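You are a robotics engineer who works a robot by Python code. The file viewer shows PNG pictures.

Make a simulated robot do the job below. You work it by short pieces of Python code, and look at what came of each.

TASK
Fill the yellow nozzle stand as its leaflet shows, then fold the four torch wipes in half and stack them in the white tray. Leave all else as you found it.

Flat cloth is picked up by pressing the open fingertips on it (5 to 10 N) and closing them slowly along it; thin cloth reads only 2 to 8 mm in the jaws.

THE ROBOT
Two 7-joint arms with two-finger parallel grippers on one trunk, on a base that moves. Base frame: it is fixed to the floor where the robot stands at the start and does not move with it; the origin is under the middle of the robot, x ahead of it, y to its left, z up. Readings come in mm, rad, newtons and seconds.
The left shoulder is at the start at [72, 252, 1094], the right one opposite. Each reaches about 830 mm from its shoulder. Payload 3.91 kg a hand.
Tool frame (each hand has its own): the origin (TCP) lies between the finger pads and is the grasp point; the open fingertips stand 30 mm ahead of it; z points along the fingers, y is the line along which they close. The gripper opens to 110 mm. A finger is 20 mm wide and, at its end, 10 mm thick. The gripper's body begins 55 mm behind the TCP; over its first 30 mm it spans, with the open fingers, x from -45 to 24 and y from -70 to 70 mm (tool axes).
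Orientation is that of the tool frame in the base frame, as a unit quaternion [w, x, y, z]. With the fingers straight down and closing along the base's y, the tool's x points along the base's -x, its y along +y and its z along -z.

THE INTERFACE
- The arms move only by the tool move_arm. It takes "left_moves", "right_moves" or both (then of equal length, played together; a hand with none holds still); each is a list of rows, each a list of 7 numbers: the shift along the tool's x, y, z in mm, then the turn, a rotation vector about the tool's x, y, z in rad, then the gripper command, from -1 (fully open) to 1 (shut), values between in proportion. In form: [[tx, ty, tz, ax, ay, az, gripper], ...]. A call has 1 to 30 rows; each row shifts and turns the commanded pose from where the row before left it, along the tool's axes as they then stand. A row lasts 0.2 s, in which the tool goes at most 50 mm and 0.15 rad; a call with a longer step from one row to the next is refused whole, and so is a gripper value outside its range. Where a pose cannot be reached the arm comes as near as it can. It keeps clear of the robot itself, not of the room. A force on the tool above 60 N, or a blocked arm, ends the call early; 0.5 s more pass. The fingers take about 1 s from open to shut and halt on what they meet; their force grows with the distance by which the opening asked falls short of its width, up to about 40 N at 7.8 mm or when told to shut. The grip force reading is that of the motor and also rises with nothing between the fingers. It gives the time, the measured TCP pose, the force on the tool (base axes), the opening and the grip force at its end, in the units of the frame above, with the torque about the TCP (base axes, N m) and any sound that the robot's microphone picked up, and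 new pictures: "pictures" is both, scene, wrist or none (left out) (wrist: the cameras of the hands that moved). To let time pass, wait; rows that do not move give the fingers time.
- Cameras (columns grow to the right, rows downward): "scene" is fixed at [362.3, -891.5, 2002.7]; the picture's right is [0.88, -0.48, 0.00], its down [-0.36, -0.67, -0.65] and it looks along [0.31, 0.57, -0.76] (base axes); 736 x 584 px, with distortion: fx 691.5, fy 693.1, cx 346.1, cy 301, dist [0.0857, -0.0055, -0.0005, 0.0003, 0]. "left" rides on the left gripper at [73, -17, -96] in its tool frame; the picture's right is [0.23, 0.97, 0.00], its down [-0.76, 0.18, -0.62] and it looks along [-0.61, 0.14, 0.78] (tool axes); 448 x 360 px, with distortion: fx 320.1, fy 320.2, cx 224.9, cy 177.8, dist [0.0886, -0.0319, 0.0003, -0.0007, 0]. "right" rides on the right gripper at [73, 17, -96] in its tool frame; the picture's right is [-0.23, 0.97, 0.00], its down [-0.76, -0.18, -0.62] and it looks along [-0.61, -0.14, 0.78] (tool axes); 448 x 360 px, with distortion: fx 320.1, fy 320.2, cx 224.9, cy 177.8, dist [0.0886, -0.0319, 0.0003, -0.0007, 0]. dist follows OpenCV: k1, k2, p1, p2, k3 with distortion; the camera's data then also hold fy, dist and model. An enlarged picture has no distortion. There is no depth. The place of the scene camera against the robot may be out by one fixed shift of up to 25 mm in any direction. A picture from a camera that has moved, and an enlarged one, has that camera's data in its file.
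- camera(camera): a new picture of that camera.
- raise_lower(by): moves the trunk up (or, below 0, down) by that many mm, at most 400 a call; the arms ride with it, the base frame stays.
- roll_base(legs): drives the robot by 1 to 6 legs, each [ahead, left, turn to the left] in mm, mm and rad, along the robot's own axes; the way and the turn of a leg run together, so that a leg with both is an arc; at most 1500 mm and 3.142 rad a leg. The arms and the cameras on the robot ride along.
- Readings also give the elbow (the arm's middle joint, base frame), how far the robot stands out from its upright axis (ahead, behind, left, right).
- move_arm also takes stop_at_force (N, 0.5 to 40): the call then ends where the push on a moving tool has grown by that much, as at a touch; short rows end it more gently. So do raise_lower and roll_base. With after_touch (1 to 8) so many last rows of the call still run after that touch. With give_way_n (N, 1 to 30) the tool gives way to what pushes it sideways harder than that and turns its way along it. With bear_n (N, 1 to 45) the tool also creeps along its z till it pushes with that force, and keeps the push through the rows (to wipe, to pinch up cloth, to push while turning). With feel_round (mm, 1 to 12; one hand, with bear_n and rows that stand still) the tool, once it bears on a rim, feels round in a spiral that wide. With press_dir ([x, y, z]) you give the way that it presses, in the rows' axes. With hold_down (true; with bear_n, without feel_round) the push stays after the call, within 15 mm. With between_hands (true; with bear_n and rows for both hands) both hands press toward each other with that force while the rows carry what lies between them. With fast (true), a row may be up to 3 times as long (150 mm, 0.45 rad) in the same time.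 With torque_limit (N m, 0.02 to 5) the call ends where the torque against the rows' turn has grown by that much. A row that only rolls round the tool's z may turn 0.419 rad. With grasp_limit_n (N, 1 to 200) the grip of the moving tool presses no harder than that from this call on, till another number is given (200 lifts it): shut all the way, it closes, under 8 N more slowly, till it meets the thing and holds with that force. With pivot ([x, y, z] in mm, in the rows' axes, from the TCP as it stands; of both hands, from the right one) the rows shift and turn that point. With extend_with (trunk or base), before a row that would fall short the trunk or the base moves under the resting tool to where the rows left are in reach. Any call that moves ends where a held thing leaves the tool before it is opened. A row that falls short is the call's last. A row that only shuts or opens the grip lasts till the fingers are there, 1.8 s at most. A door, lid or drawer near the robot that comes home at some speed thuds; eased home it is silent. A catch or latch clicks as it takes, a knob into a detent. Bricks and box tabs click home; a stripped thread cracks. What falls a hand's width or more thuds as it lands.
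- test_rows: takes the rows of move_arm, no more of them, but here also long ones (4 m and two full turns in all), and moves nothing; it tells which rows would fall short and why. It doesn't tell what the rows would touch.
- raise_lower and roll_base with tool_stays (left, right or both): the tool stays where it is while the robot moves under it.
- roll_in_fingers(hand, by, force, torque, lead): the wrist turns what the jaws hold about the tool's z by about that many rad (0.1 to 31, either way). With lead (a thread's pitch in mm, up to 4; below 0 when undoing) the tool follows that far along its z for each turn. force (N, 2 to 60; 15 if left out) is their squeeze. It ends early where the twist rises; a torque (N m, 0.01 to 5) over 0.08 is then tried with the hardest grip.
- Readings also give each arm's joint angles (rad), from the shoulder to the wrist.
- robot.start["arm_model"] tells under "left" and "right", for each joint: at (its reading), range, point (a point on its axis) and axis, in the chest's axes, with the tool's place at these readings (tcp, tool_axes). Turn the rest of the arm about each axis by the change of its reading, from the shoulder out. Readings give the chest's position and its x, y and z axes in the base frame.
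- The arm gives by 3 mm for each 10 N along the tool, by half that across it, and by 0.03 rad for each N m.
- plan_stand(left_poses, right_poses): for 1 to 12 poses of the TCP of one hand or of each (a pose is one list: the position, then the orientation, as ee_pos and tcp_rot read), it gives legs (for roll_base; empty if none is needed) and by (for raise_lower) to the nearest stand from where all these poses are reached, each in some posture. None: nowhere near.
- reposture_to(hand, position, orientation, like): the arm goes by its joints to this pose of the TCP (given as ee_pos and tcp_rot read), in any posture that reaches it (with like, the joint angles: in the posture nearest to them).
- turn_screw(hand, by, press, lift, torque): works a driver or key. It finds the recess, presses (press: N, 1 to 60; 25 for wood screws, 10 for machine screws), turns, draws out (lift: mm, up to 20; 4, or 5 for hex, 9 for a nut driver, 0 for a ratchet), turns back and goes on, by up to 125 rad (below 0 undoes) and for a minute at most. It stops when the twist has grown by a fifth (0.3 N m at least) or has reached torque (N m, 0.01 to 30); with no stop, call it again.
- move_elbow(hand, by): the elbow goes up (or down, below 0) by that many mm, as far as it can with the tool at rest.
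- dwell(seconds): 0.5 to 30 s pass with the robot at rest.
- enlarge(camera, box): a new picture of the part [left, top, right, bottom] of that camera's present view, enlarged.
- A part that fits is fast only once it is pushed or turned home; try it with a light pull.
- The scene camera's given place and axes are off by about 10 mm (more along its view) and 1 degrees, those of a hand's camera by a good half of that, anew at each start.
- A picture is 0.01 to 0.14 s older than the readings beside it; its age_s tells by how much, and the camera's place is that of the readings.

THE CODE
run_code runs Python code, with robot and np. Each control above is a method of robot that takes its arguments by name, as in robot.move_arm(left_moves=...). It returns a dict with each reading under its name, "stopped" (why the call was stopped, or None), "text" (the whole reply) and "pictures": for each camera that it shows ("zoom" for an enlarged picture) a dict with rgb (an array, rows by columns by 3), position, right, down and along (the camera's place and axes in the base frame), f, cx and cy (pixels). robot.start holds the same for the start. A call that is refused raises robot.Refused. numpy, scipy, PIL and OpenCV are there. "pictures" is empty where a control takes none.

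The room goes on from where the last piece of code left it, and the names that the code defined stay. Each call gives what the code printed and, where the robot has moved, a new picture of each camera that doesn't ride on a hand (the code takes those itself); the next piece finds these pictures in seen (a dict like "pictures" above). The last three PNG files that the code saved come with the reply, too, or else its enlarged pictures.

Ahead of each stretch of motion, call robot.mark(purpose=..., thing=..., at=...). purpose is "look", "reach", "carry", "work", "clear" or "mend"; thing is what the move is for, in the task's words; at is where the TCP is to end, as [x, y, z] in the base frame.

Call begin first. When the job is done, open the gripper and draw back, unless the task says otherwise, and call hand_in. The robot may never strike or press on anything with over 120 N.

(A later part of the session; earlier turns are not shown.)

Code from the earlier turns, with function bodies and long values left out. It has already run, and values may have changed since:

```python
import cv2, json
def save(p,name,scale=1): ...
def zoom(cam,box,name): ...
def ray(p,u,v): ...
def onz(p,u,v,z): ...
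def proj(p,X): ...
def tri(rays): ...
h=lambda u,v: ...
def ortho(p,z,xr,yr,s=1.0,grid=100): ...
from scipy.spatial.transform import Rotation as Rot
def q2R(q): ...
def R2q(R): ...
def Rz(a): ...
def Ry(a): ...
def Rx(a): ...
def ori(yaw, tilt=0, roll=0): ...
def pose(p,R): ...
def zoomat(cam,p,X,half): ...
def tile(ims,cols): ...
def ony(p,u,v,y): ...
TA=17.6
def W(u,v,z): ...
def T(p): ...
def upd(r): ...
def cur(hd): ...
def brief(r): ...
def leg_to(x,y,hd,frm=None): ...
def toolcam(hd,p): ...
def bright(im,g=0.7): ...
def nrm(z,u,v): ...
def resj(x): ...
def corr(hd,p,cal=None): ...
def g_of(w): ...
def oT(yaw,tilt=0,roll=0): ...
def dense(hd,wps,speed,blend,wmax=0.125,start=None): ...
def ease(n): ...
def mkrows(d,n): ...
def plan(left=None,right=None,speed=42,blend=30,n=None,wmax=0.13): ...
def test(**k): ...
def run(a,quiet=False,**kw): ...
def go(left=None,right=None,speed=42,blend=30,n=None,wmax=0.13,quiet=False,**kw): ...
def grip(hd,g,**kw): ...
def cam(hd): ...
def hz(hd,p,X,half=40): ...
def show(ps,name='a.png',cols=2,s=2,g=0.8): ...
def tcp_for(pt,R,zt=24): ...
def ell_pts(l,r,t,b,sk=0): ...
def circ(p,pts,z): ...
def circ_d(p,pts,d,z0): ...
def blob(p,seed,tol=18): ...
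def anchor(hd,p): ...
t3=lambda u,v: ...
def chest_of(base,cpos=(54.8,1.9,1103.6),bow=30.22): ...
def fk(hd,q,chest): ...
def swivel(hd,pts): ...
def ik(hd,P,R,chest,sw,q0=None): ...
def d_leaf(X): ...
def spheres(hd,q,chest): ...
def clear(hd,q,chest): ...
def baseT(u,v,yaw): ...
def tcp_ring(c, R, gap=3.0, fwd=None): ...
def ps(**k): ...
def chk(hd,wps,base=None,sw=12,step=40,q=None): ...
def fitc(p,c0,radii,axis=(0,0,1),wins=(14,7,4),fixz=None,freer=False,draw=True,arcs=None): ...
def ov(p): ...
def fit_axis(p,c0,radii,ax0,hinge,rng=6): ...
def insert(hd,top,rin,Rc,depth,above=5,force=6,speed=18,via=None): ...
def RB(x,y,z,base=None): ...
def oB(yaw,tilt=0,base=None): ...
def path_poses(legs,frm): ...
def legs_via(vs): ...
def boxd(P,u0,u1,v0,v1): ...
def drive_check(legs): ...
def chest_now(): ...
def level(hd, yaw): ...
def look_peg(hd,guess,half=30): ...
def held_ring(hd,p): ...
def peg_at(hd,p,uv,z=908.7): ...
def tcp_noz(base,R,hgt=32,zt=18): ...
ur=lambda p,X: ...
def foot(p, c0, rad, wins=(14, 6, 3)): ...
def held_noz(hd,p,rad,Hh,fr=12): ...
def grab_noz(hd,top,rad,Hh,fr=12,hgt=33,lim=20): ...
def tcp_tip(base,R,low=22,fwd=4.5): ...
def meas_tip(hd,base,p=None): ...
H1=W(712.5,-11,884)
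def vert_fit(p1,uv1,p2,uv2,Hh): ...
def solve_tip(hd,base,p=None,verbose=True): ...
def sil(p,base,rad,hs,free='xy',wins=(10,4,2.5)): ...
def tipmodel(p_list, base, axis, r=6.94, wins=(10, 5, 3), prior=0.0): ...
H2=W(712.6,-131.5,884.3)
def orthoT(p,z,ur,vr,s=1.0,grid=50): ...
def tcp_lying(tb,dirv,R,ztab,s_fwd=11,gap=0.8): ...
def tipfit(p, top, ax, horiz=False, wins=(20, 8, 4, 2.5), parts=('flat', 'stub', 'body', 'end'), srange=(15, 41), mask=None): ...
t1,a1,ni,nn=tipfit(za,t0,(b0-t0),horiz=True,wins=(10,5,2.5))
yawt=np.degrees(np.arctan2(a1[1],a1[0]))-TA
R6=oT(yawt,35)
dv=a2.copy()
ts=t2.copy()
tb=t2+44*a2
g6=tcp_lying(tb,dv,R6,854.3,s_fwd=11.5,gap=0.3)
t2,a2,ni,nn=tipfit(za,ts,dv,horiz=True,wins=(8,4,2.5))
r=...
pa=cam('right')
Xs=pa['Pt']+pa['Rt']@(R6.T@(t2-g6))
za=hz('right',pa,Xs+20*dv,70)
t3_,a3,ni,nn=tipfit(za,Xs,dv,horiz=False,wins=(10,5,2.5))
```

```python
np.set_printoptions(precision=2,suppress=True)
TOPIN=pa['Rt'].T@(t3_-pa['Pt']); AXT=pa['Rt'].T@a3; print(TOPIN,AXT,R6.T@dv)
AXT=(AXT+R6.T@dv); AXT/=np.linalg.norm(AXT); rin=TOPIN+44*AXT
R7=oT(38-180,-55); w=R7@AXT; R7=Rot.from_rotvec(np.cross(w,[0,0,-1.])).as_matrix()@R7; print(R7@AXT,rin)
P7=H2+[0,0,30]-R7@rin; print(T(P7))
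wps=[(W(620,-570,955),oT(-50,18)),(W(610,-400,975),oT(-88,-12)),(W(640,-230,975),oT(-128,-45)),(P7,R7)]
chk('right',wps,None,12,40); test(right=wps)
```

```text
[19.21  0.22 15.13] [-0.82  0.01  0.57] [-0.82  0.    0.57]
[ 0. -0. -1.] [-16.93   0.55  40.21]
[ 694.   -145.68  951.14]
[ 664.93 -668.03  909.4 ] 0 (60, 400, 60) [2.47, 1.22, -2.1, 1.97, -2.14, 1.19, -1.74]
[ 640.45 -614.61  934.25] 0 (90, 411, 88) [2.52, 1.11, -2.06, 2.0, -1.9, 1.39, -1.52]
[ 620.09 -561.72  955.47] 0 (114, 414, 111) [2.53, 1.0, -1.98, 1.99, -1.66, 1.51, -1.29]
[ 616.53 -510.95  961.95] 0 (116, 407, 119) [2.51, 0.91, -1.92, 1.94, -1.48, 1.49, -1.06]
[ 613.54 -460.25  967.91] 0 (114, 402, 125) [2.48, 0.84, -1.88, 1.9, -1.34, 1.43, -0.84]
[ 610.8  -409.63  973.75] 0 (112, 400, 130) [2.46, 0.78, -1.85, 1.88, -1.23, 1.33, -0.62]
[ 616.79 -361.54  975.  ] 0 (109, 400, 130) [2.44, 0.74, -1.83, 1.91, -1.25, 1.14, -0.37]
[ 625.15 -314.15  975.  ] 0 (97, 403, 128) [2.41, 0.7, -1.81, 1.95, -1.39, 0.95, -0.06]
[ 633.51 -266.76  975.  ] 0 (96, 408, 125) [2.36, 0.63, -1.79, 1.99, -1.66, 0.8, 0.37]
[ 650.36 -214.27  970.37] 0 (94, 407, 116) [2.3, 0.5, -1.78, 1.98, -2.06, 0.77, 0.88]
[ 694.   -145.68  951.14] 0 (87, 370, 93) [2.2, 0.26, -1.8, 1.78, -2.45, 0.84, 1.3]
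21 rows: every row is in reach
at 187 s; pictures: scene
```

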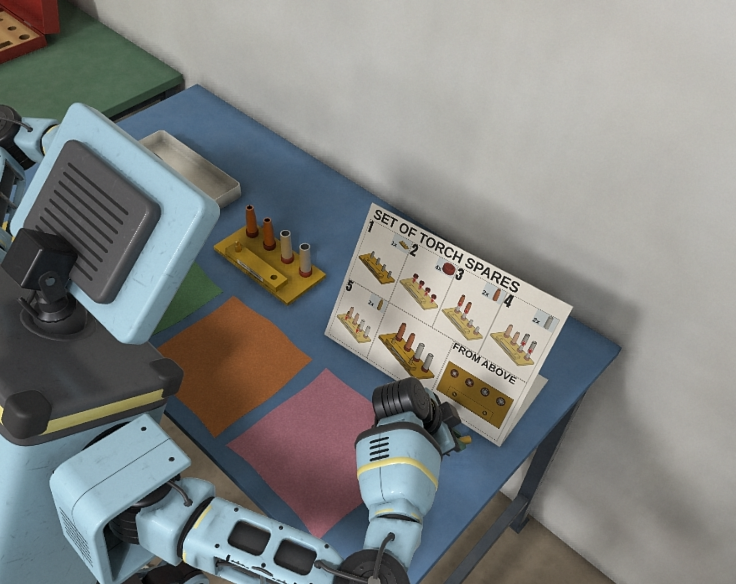

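```python
im=np.ascontiguousarray(pa['rgb']).copy()
cands={'A':(0,0,30),'B':(-15,-40,30),'C':(0,-40,30),'D':(-30,-45,25),'E':(10,-30,25),'F':(-5,-30,20),'G':(0,0,4)}
th=np.linspace(0,2*np.pi,40)
for k,o in cands.items():
    P=H2+W(*o)-R7@rin; X=H2+7.6*np.c_[np.cos(th),np.sin(th),0*th]; Xt=(X-P)@R7; uv=proj(pa,pa['Pt']+Xt@pa['Rt'].T)
    cv2.polylines(im,[uv.astype(np.int32)],True,(255,0,0),1); cv2.putText(im,k,tuple(uv.mean(0).astype(int)+[-3,3]),0,.35,(255,255,255))
show([dict(rgb=im)],s=3)
```

```text
at 187 s; pictures: a.png
```

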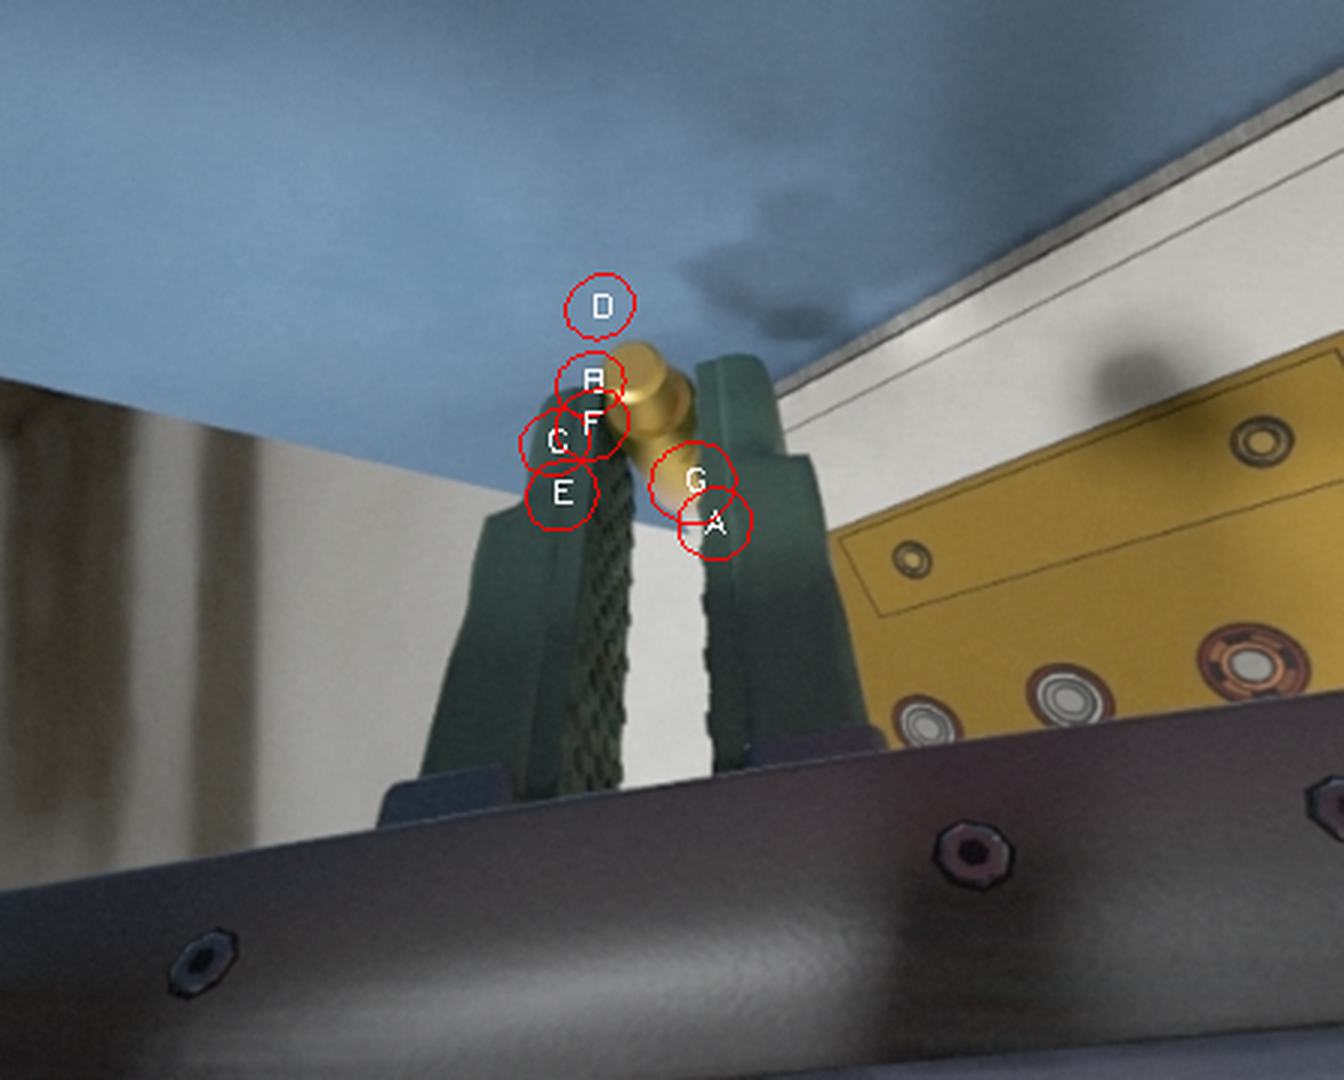

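```python
robot.mark(purpose='carry',thing='second brass tip to the right hole of the stand',at=[float(x) for x in H2-[0,0,9]-R7@rin])
P7=H2+W(-38,-52,25)-R7@rin
wps=[(W(620,-570,950),oT(-52,16)),(W(605,-410,965),oT(-92,-15)),(W(622,-270,965),oT(-128,-45)),(P7,R7)]
r=go(right=wps)
pa=cam('right'); za=hz('right',pa,H2,30); show([pa,za]); print(proj(za,H2)*2)
```

```text
t 191.5 stopped: None base [185.0, -179.6, 0.292]
left T [ 525.14  -29.89 1010.1 ] F [0.1, 0.1, -0.3] open 68.4 gf 0.0 elbowT [ 421.    258.92 1180.1 ] q [2.47, 0.87, -1.65, 2.18, -1.25, 1.61, -1.97]
right T [ 655.58 -197.79  945.4 ] F [-0.2, 2.3, -3.8] open 12.5 gf 23.6 elbowT [ 485.26 -593.51  989.1 ] q [1.73, 0.43, -1.3, 2.02, -2.56, 1.16, 0.91]
  > right joints allow a turn about the tool's z of: [2.793, -5.236]
  > stops so far: 1
[[448.46 354.63]]
at 192 s; pictures: scene, a.png
```

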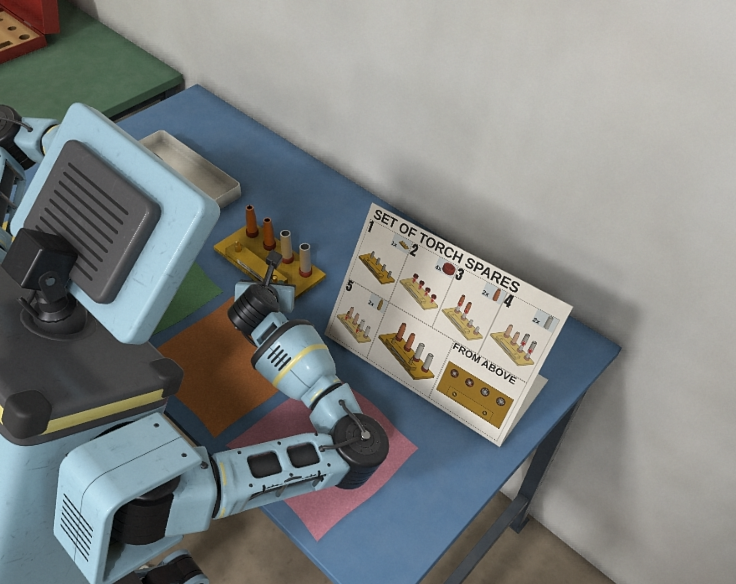

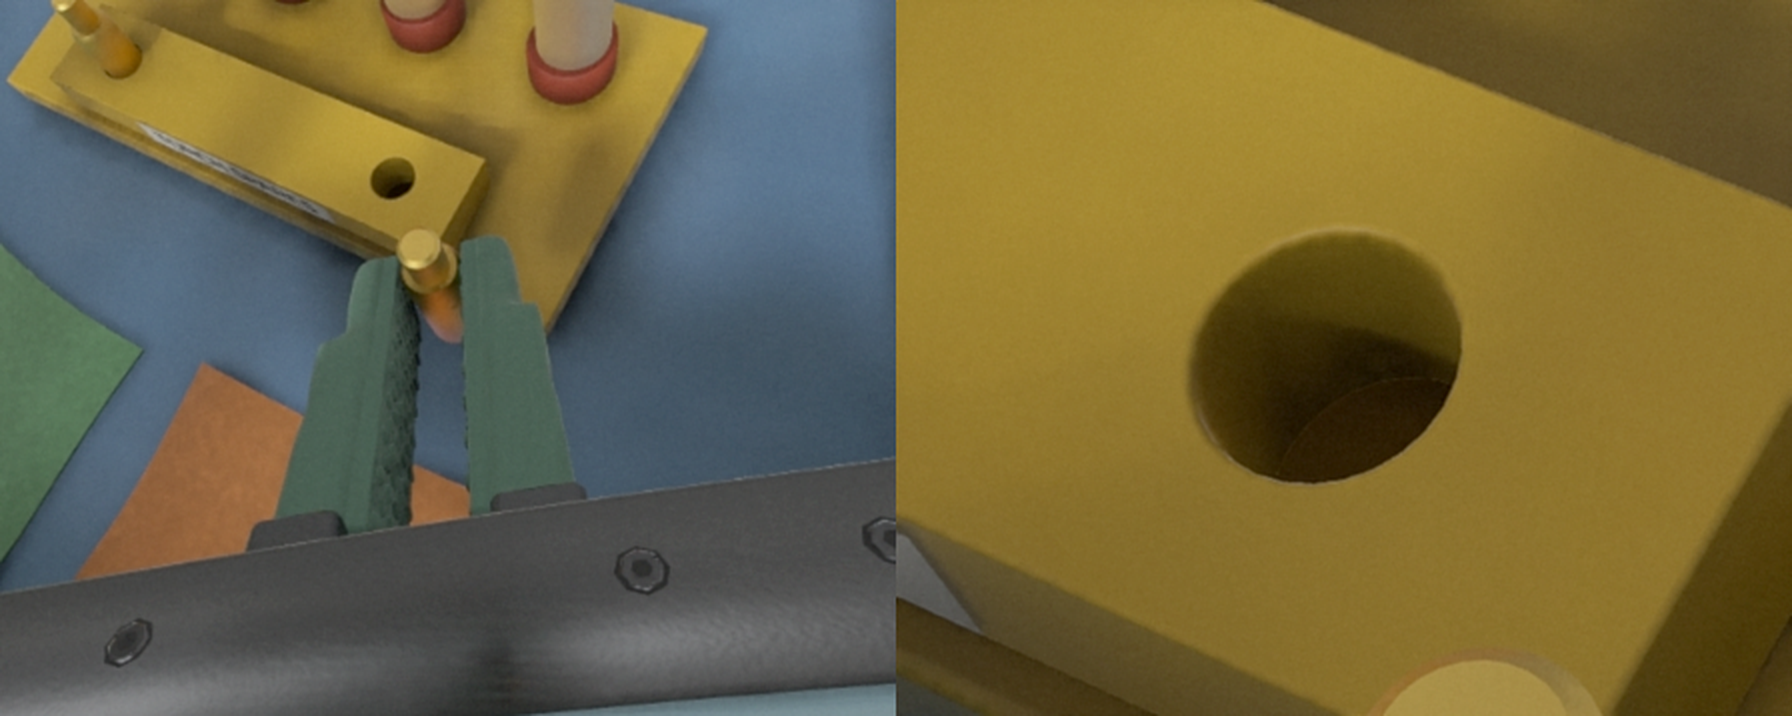

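```python
c0=onz(za,*h(1326-896,355),884.3); c1,ni=fitc(za,c0,[7.6]); print(T(c0),T(c1),ni)
c2,rr,ni=fitc(za,c0,[7.6],fixz=884.3,freer=True); print(T(c2),rr,ni)
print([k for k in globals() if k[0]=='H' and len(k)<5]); 
try: print(T(H1))
except Exception as e: print(e)
Xs=pa['Pt']+pa['Rt']@TOPIN; ax=pa['Rt']@AXT; zt=hz('right',pa,Xs+20*ax,60)
t4,a4,ni,nn=tipfit(zt,Xs,ax,wins=(6,4,2.5)); print(ni,nn,pa['Rt'].T@(t4-pa['Pt']),pa['Rt'].T@a4,'base',pa['Rt'].T@(t4+44*a4-pa['Pt']),rin)
zc=hz('right',pa,onz(pa,*h(483,160),884.3),25); z1=hz('right',pa,onz(pa,*h(120,60),884.3),30)
show([dict(rgb=za['ov']),dict(rgb=zt['ov']),zc,z1])
```

```text
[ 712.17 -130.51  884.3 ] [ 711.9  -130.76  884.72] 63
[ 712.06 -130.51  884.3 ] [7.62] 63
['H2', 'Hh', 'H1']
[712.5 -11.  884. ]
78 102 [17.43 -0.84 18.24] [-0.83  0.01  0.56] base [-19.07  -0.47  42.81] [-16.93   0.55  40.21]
at 192 s; pictures: a.png
```

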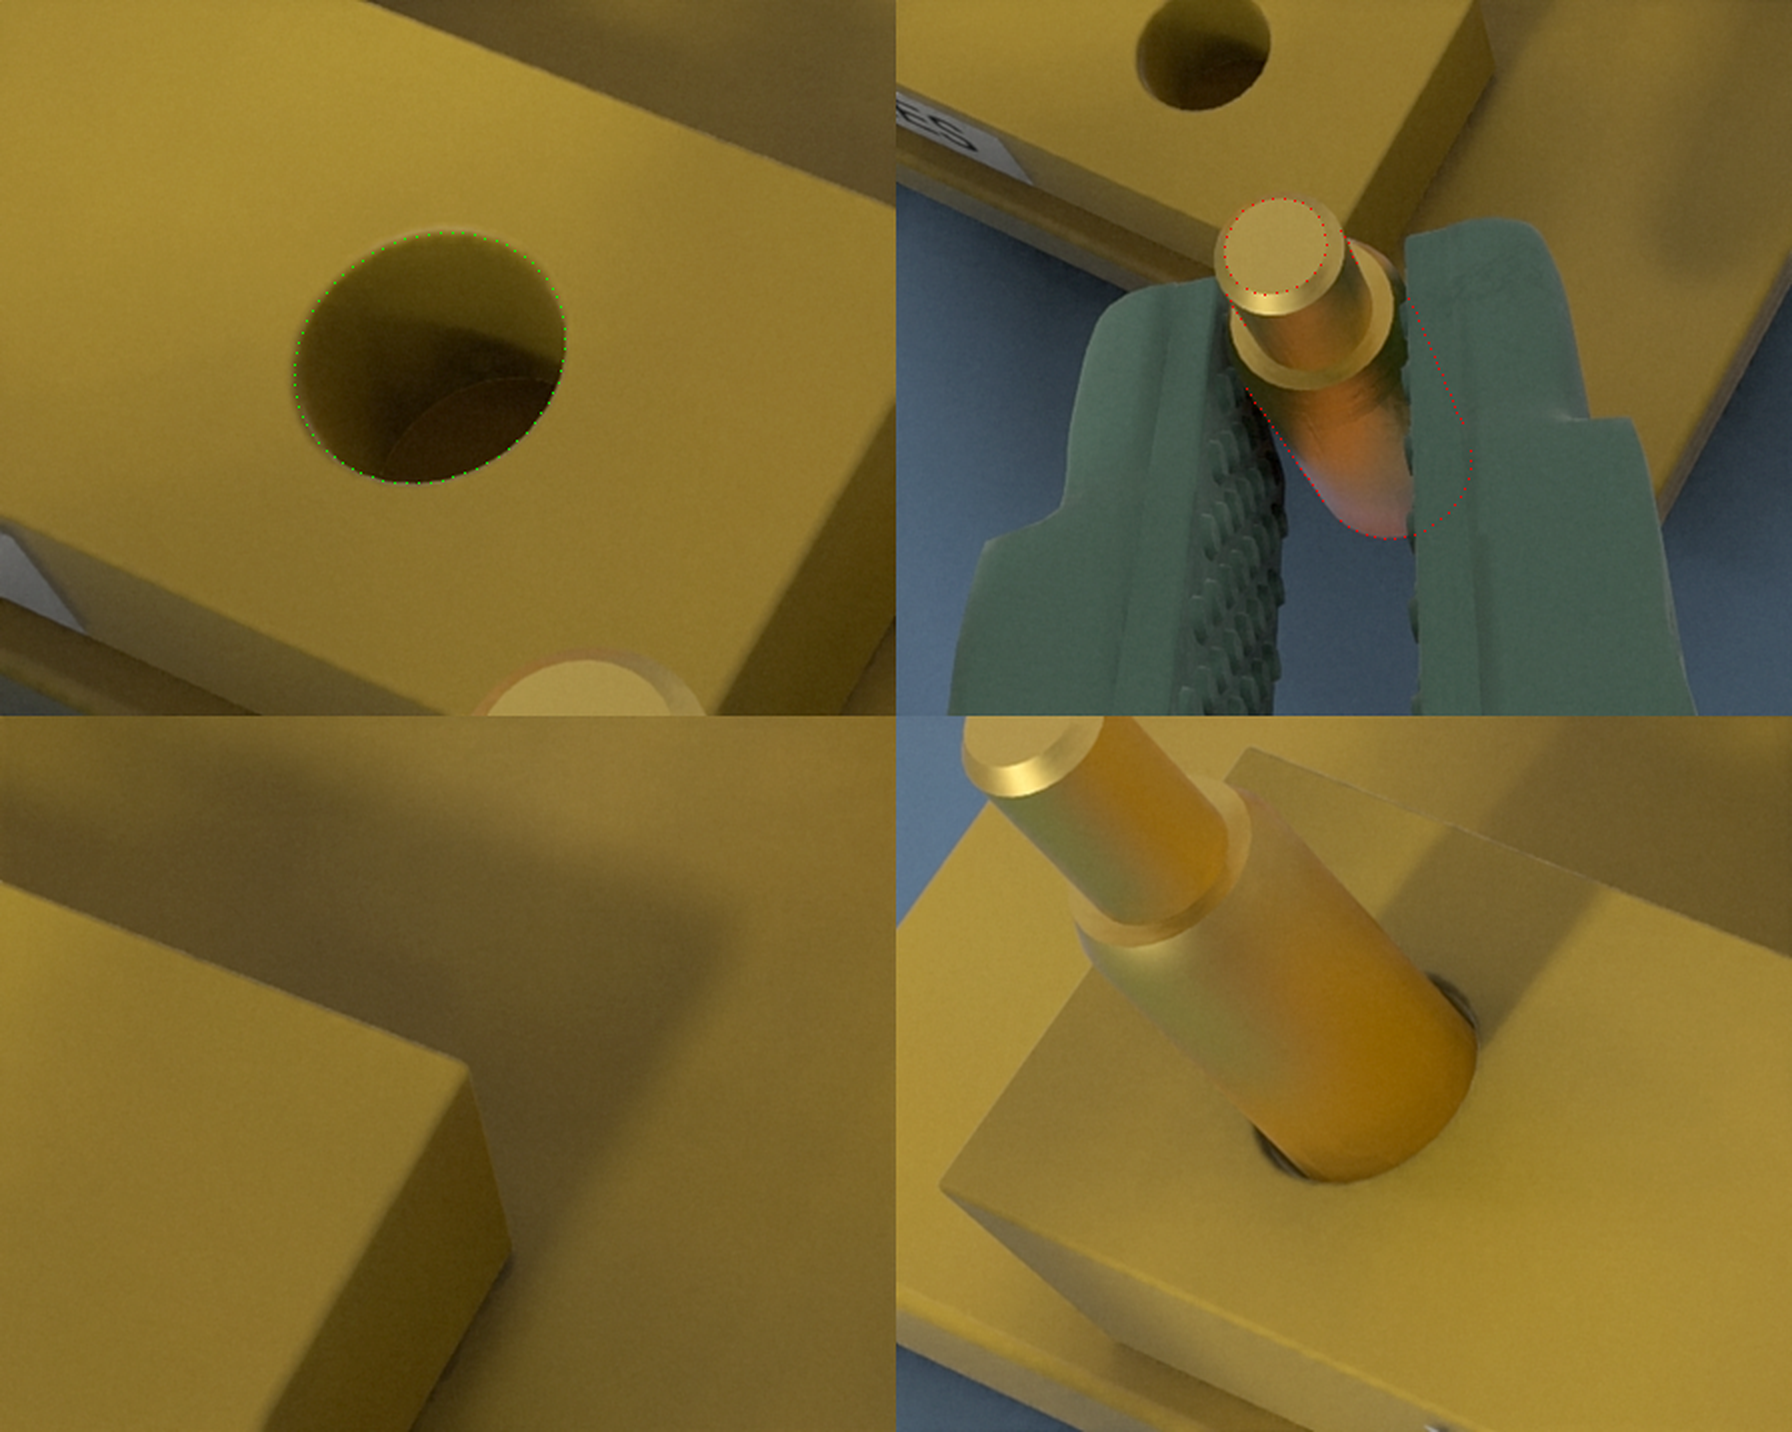

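```python
H2=W(712.0,-130.6,884.5); rin=np.array([-17.2,0.2,40.75]); pa0,zc0,z10=pa,zc,z1
Ck=onz(zc0,*h(468,1066-716),884.5); Cn=onz(z10,*h(941-896,1186-716),884.5); print(T(Ck),T(Cn))
r=go(right=[(H2+W(-5,-7,14)-R7@rin,R7),(H2+[0,0,5]-R7@rin,R7)],speed=22,blend=8)
pa=cam('right'); anchor('right',pa); print('off',T(pa['Pt']+pa['Rt']@rin-H2),'axis',T(pa['Rt']@AXT*100))
zc=hz('right',pa,Ck,25); z1=hz('right',pa,Cn,25); zt=hz('right',pa,H2,45); print(proj(zc,Ck)*2,proj(z1,Cn)*2)
o=zt['ov']=np.ascontiguousarray(zt['rgb']).copy()
for u,v in proj(zt,H2+7.6*np.c_[np.cos(th),np.sin(th),0*th]): o[int(round(v)),int(round(u))]=(0,255,0)
show([pa,dict(rgb=o),zc,z1])
```

```text
[ 730.28 -155.12  884.5 ] [691.37  14.22 884.5 ]
t 192.9 stopped: None base [185.0, -179.6, 0.292]
left T [ 525.11  -29.98 1010.1 ] F [0.2, 0.0, -0.3] open 68.4 gf 0.1 elbowT [ 421.    258.92 1180.1 ] q [2.47, 0.87, -1.65, 2.18, -1.25, 1.61, -1.97]
right T [ 693.37 -145.46  926.6 ] F [0.0, 2.2, -3.5] open 12.5 gf 23.1 elbowT [ 498.79 -536.95  981.2 ] q [1.72, 0.26, -1.32, 1.77, -2.6, 1.09, 0.87]
  > right joints allow a turn about the tool's z of: [2.618, -5.411]
  > stops so far: 1
off [ 1.27 -0.12  5.53] axis [  -0.03    0.04 -100.01]
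[[447.   357.05]] [[316.44 355.24]]
at 193 s; pictures: scene, a.png
```

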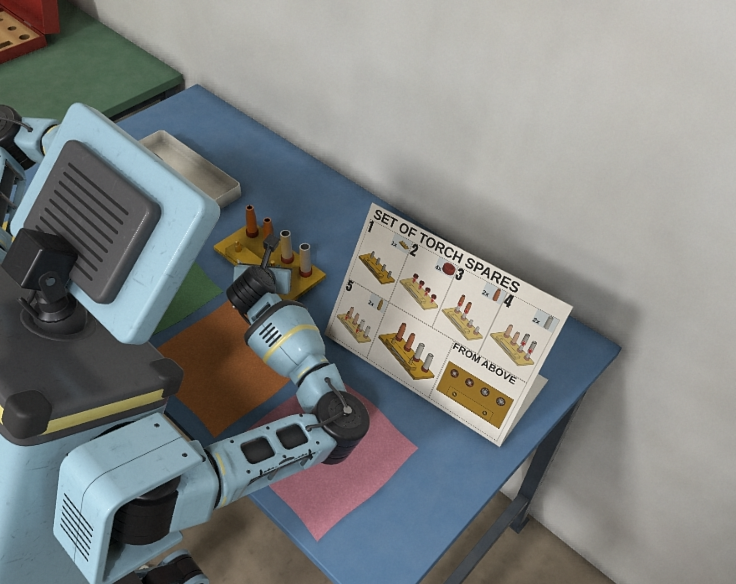

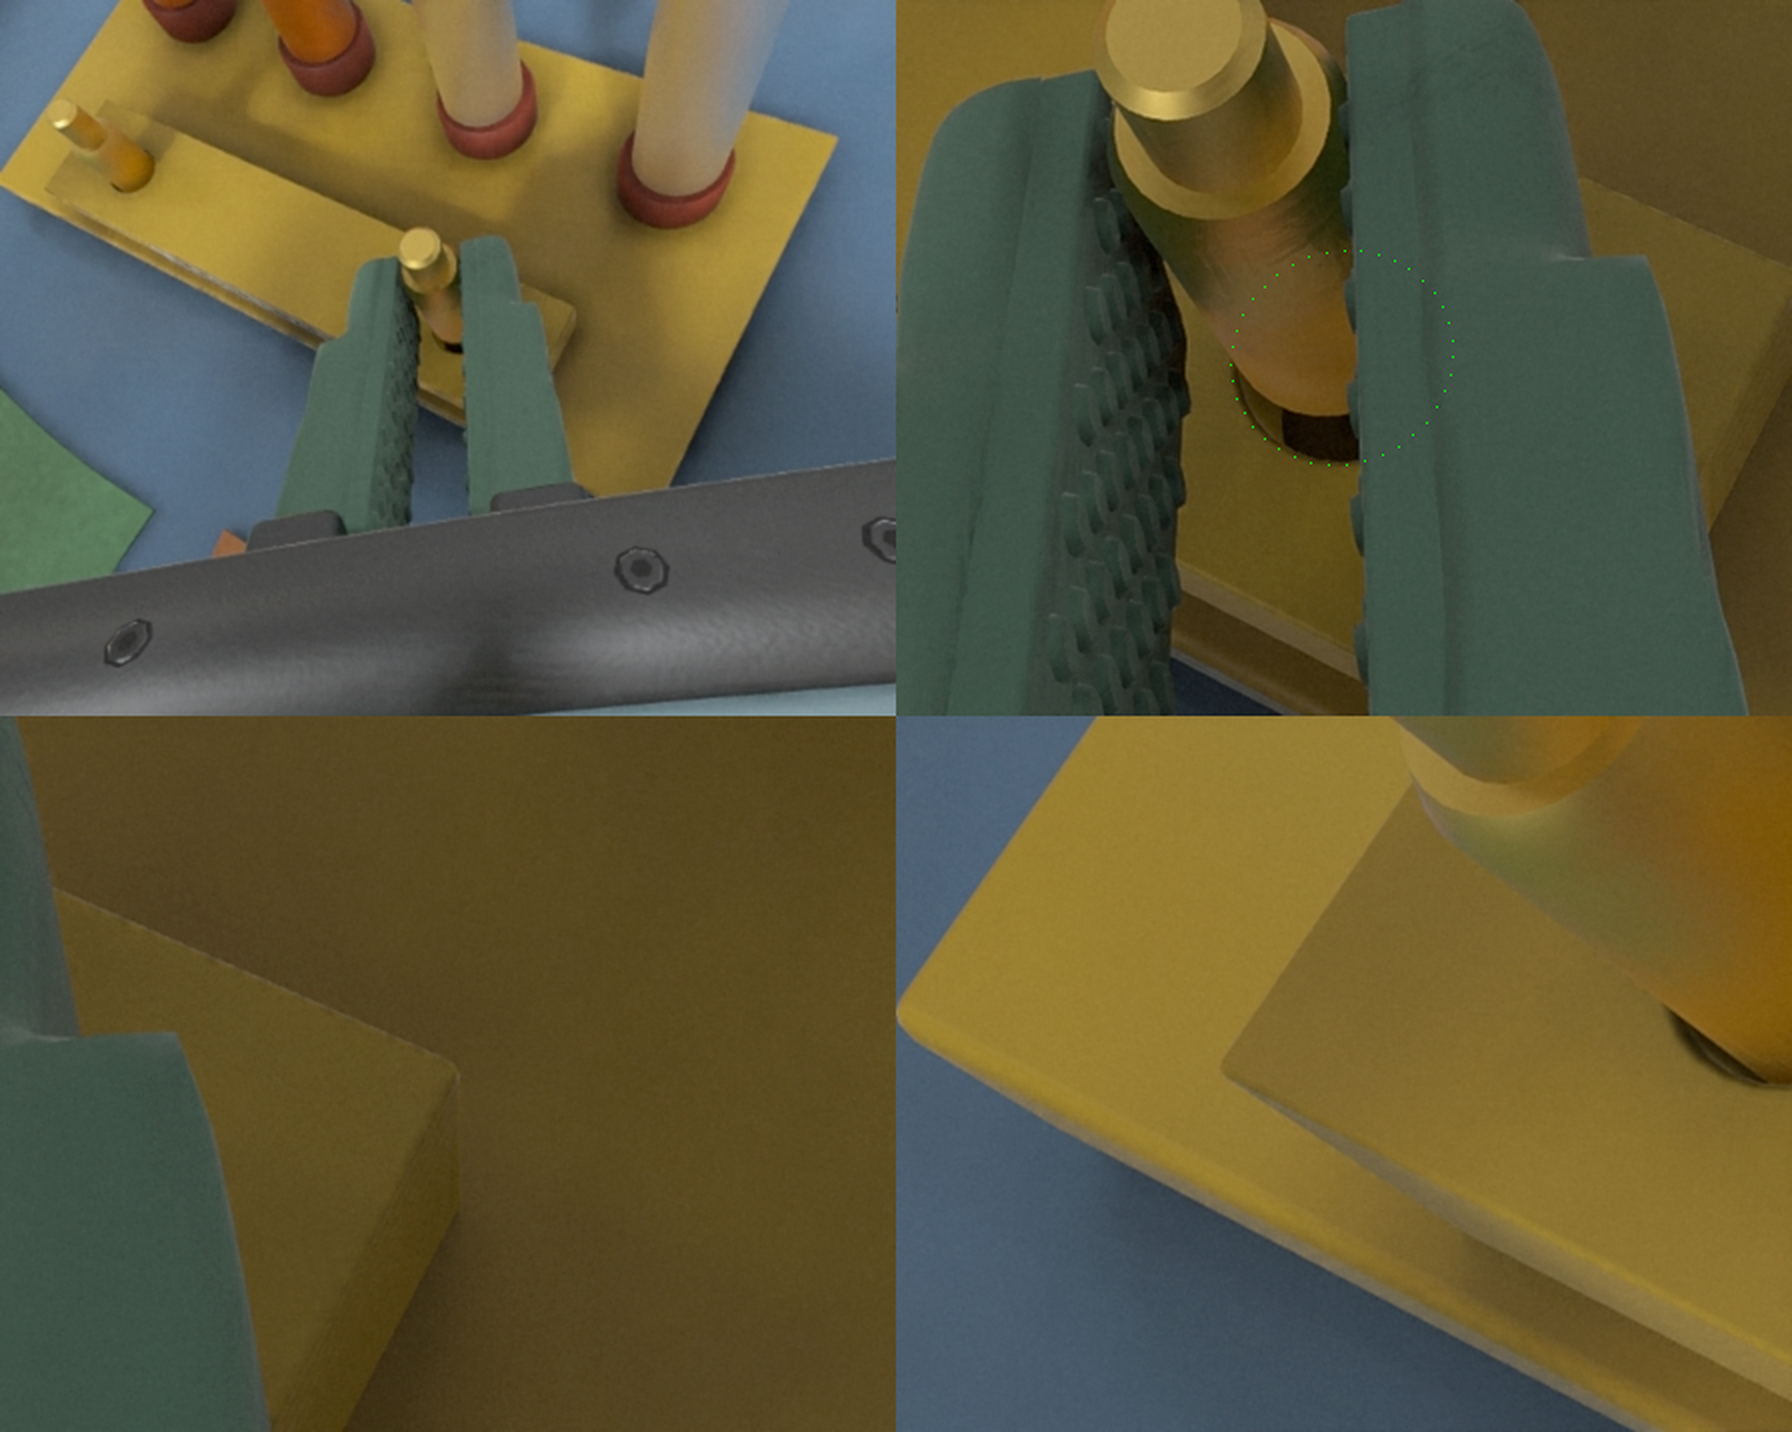

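```python
dC=onz(zc,*h(458,353),884.5)-Ck; print(T(dC)); H2=H2+0.6*dC
Pc=H2-R7@rin
r=go(right=[(Pc+[0,0,2.5],R7),(Pc+[0,0,-9],R7)],n=5,blend=0,stop_at_force=4)
pa=cam('right'); anchor('right',pa); print('off',T(pa['Pt']+pa['Rt']@rin-H2))
zt=hz('right',pa,H2,55); show([pa,zt])
```

```text
[ 0.32 -0.26  0.  ]
t 194.4 stopped: None base [185.0, -179.6, 0.292]
left T [ 525.14  -29.89 1010.2 ] F [0.0, 0.1, -0.3] open 68.4 gf 0.0 elbowT [ 420.01  259.13 1180.  ] q [2.48, 0.87, -1.65, 2.18, -1.25, 1.61, -1.97]
right T [ 692.4  -146.21  912.6 ] F [0.0, 1.8, -3.4] open 12.5 gf 23.4 elbowT [ 497.15 -539.48  976.2 ] q [1.71, 0.26, -1.35, 1.77, -2.62, 1.06, 0.89]
  > right joints allow a turn about the tool's z of: [2.618, -5.411]
  > stops so far: 1
off [-0.06 -0.56 -8.68]
at 194 s; pictures: scene, a.png
```

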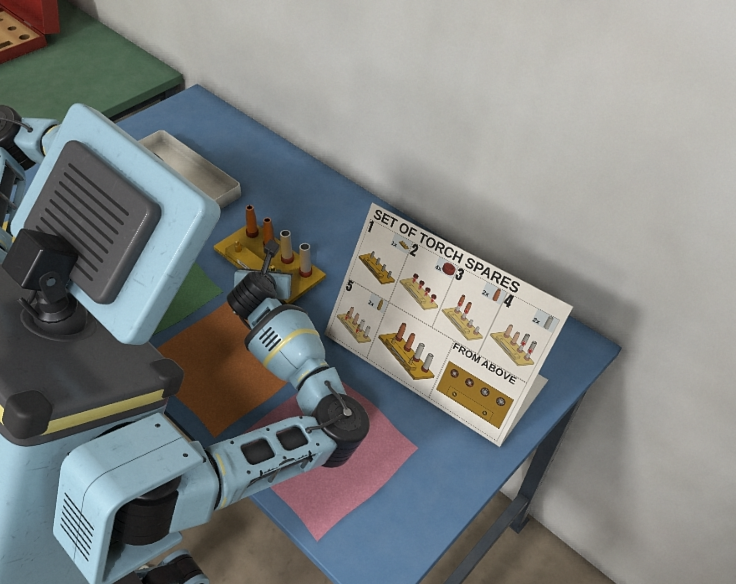

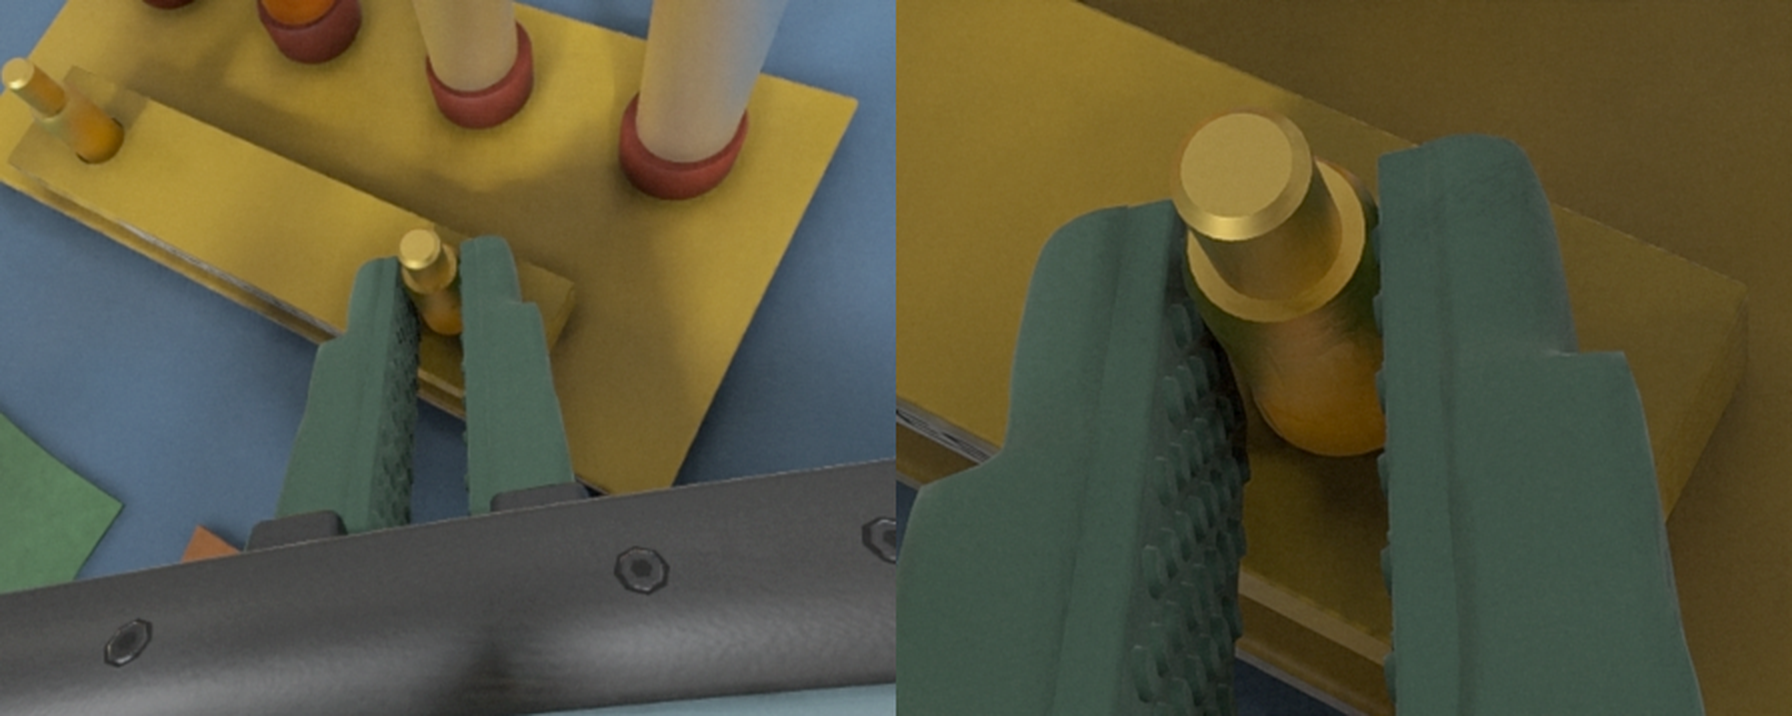

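```python
robot.mark(purpose='clear',thing='second brass tip',at=[float(x) for x in cur('right')[0]])
r=grip('right',g_of(32))
pa=cam('right'); top=H2+[0,0,29]; zt=hz('right',pa,H2+[0,0,15],50)
u,v=proj(zt,top)[0]; print(u*2,v*2)
c,ni=fitc(zt,top,[3.52],wins=(12,6,3)); print(T(c-H2),ni)
o,d=ray(zt,*proj(zt,c)[0]); s=np.linalg.lstsq(d[:2,None],(H2-o)[:2],rcond=None)[0]; print('on hole axis',T(o+d*s-H2))
show([pa,dict(rgb=zt['ov'])])
```

```text
t 195.0 stopped: None base [185.0, -179.6, 0.292]
left T [ 525.05  -29.86 1010.1 ] F [0.0, 0.1, -0.3] open 68.4 gf 0.1 elbowT [ 421.    258.92 1179.9 ] q [2.48, 0.87, -1.65, 2.18, -1.25, 1.61, -1.97]
right T [ 692.5  -146.24  912.6 ] F [0.0, 1.9, -3.0] open 31.5 gf 0.2 elbowT [ 497.15 -539.48  976.2 ] q [1.71, 0.26, -1.35, 1.77, -2.62, 1.06, 0.89]
  > right joints allow a turn about the tool's z of: [2.618, -5.411]
  > stops so far: 1
395.7255912218316 264.0206567066458
[ 0.24  0.53 28.7 ] 71
on hole axis [-0.07  0.04 29.78]
at 195 s; pictures: scene, a.png
```

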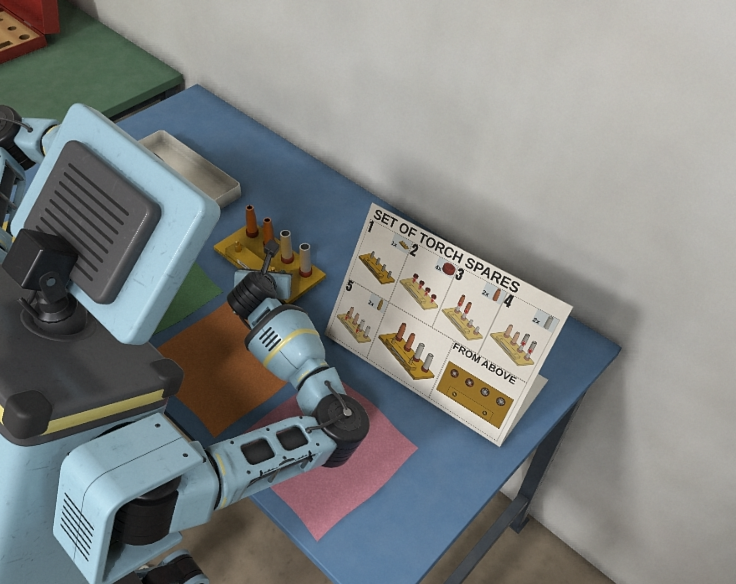

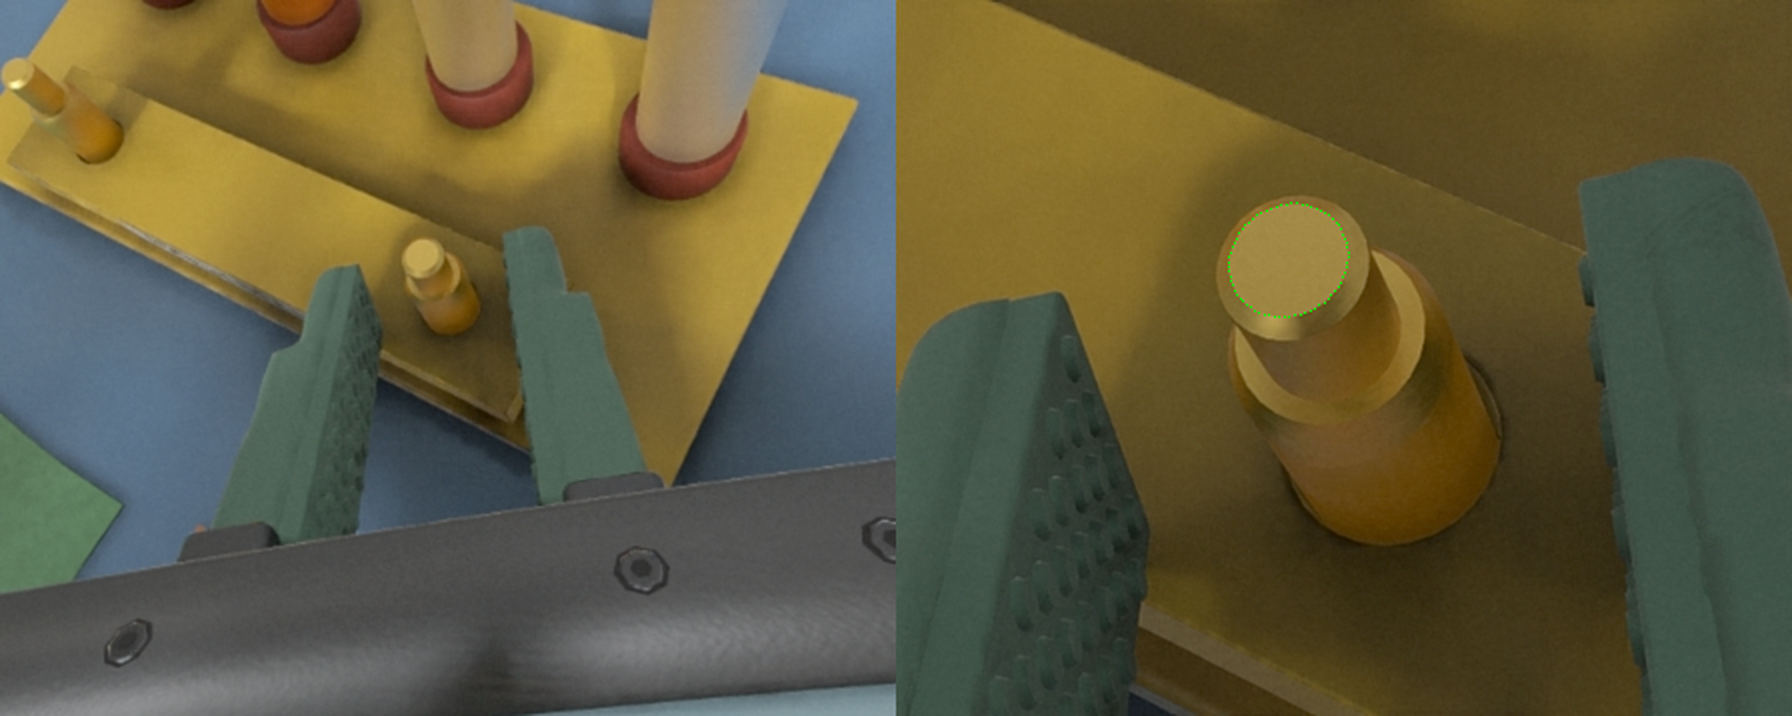

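```python
pl=cam('left'); pr=cam('right'); ps=robot.camera(camera='scene')['pictures']['scene']
zl=robot.enlarge(camera='left',box=[0,0,224,180])['pictures']['zoom']
show([pl,zl])
z=zoom('scene',[200,330,440,560],'b.png')
```

```text
at 195 s; pictures: a.png, b.png
```

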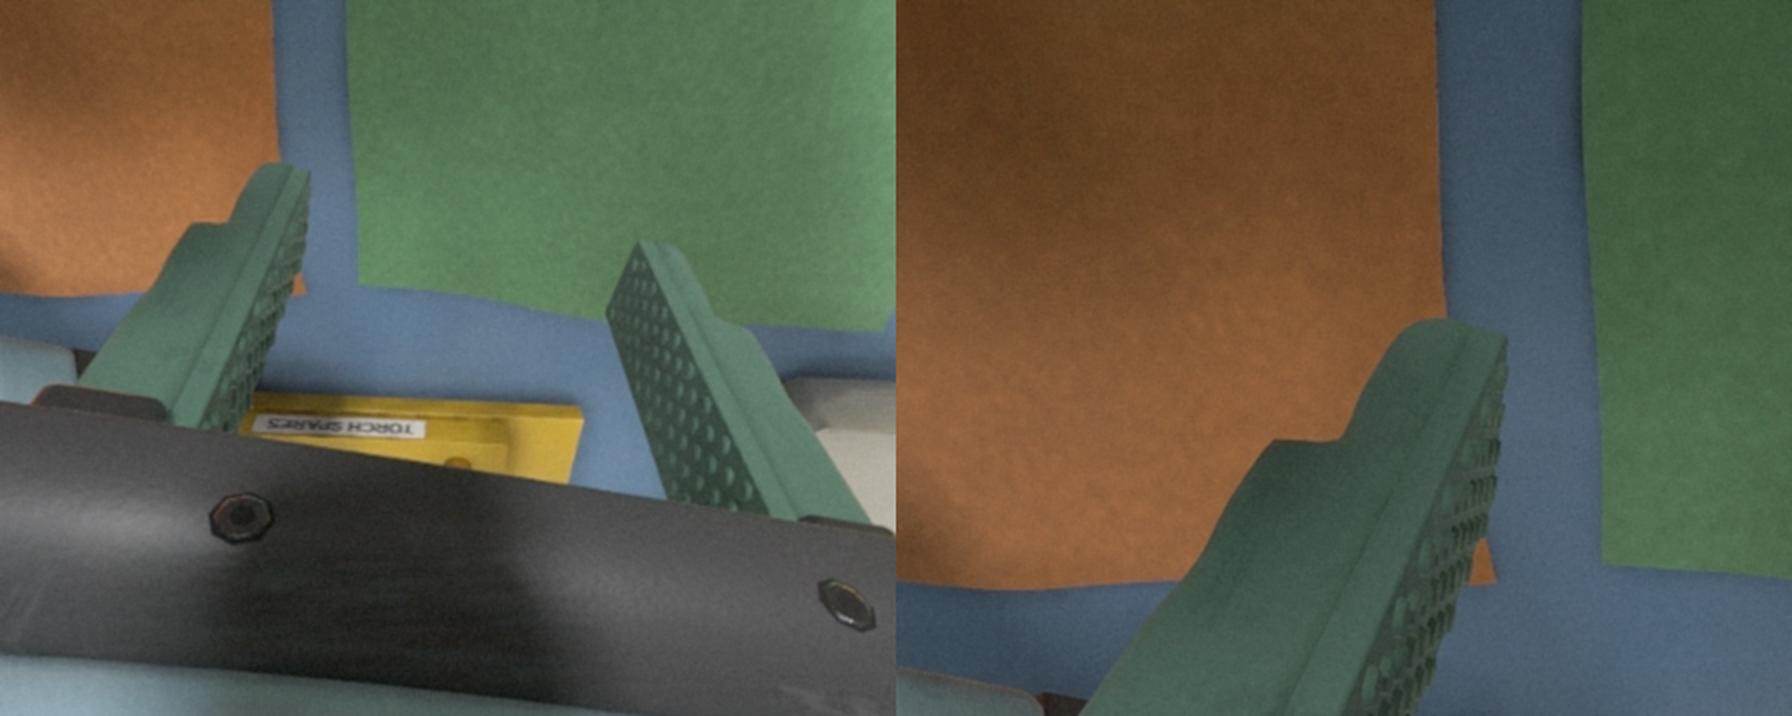

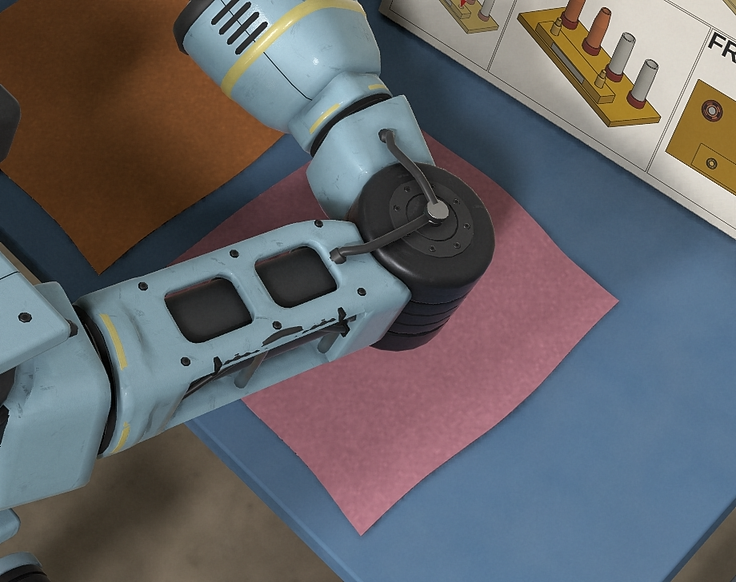

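```python
print('far-left corner by left cam',T(onz(pl,*h(307,294),851.5)),'green far-right',T(onz(pl,*h(359,283),851.5)),'green far-left',T(onz(pl,*h(884,331),851.5)))
RL,RR=oT(90),oT(-90); go_=g_of(48)
P,R=cur('right')
wr=[(P-R[:,2]*45+[0,0,10],R,go_),(W(580,-270,975),oT(-115,-25),go_),(W(503,-322,980),RR,go_)]
wl=[(W(510,-70,1000),oT(40),go_),(W(503,-102,976),RL,go_)]
test(left=wl,right=wr)
test(left=wl+[(W(503,-102,880),RL)],right=wr+[(W(503,-322,884),RR)])
chk('right',wr,None,12,80); chk('left',wl,None,12,80)
```

```text
far-left corner by left cam [625.49 -92.77 851.5 ] green far-right [617.79 -68.74 851.5 ] green far-left [628.88 181.09 851.5 ]
15 rows: every row is in reach
18 rows: every row is in reach
[ 692.5  -146.24  912.6 ] 0 (75, 371, 55) [2.14, 0.25, -1.84, 1.77, -2.56, 0.82, 1.37]
[ 646.72 -189.38  953.66] 0 (101, 418, 99) [2.25, 0.41, -1.79, 1.99, -2.3, 0.87, 1.16]
[ 611.86 -231.5   964.81] 0 (119, 435, 115) [2.34, 0.52, -1.76, 2.04, -1.83, 0.9, 0.69]
[ 576.74 -271.47  974.86] 0 (142, 451, 129) [2.4, 0.58, -1.74, 2.05, -1.48, 1.05, 0.31]
[ 539.91 -297.07  977.6 ] 0 (170, 477, 134) [2.43, 0.57, -1.71, 2.09, -1.36, 1.27, 0.12]
[ 503. -322.  980.] 0 (198, 508, 137) [2.44, 0.55, -1.68, 2.15, -1.29, 1.47, -0.01]
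[ 525.05  -29.86 1010.1 ] 0 (318, 502, 167) [2.62, 0.86, -1.82, 2.18, -1.21, 1.51, -2.01]
[ 518.94  -46.16 1006.  ] 0 (300, 509, 163) [2.59, 0.82, -1.78, 2.19, -1.21, 1.51, -1.6]
[ 512.83  -62.45 1001.9 ] 0 (286, 519, 159) [2.56, 0.78, -1.75, 2.21, -1.22, 1.5, -1.2]
[508.52 -76.77 994.92] 0 (276, 513, 152) [2.52, 0.74, -1.73, 2.21, -1.24, 1.49, -0.81]
[505.76 -89.39 985.46] 0 (270, 508, 142) [2.49, 0.7, -1.72, 2.22, -1.27, 1.48, -0.42]
[ 503. -102.  976.] 0 (267, 508, 133) [2.46, 0.66, -1.72, 2.22, -1.29, 1.46, -0.04]
at 195 s; pictures: scene
```

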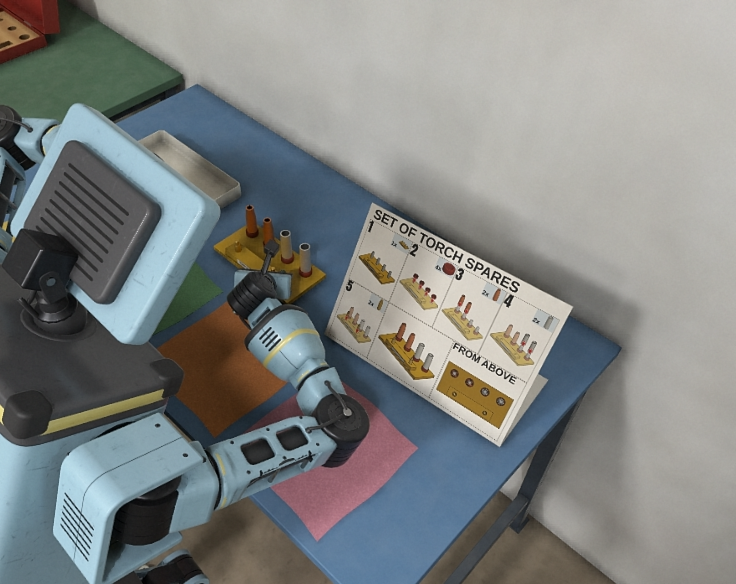

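```python
for sp in(210,200,190,180,150):
    print(sp,end=' '); test(left=wl+[(W(503,-212+sp/2,880),RL)],right=wr+[(W(503,-212-sp/2,884),RR)])
```

```text
210 18 rows: every row is in reach
200 18 rows: every row is in reach
190 18 rows: every row is in reach
180 18 rows: every row is in reach
150 18 rows: every row is in reach
at 195 s; pictures: scene
```

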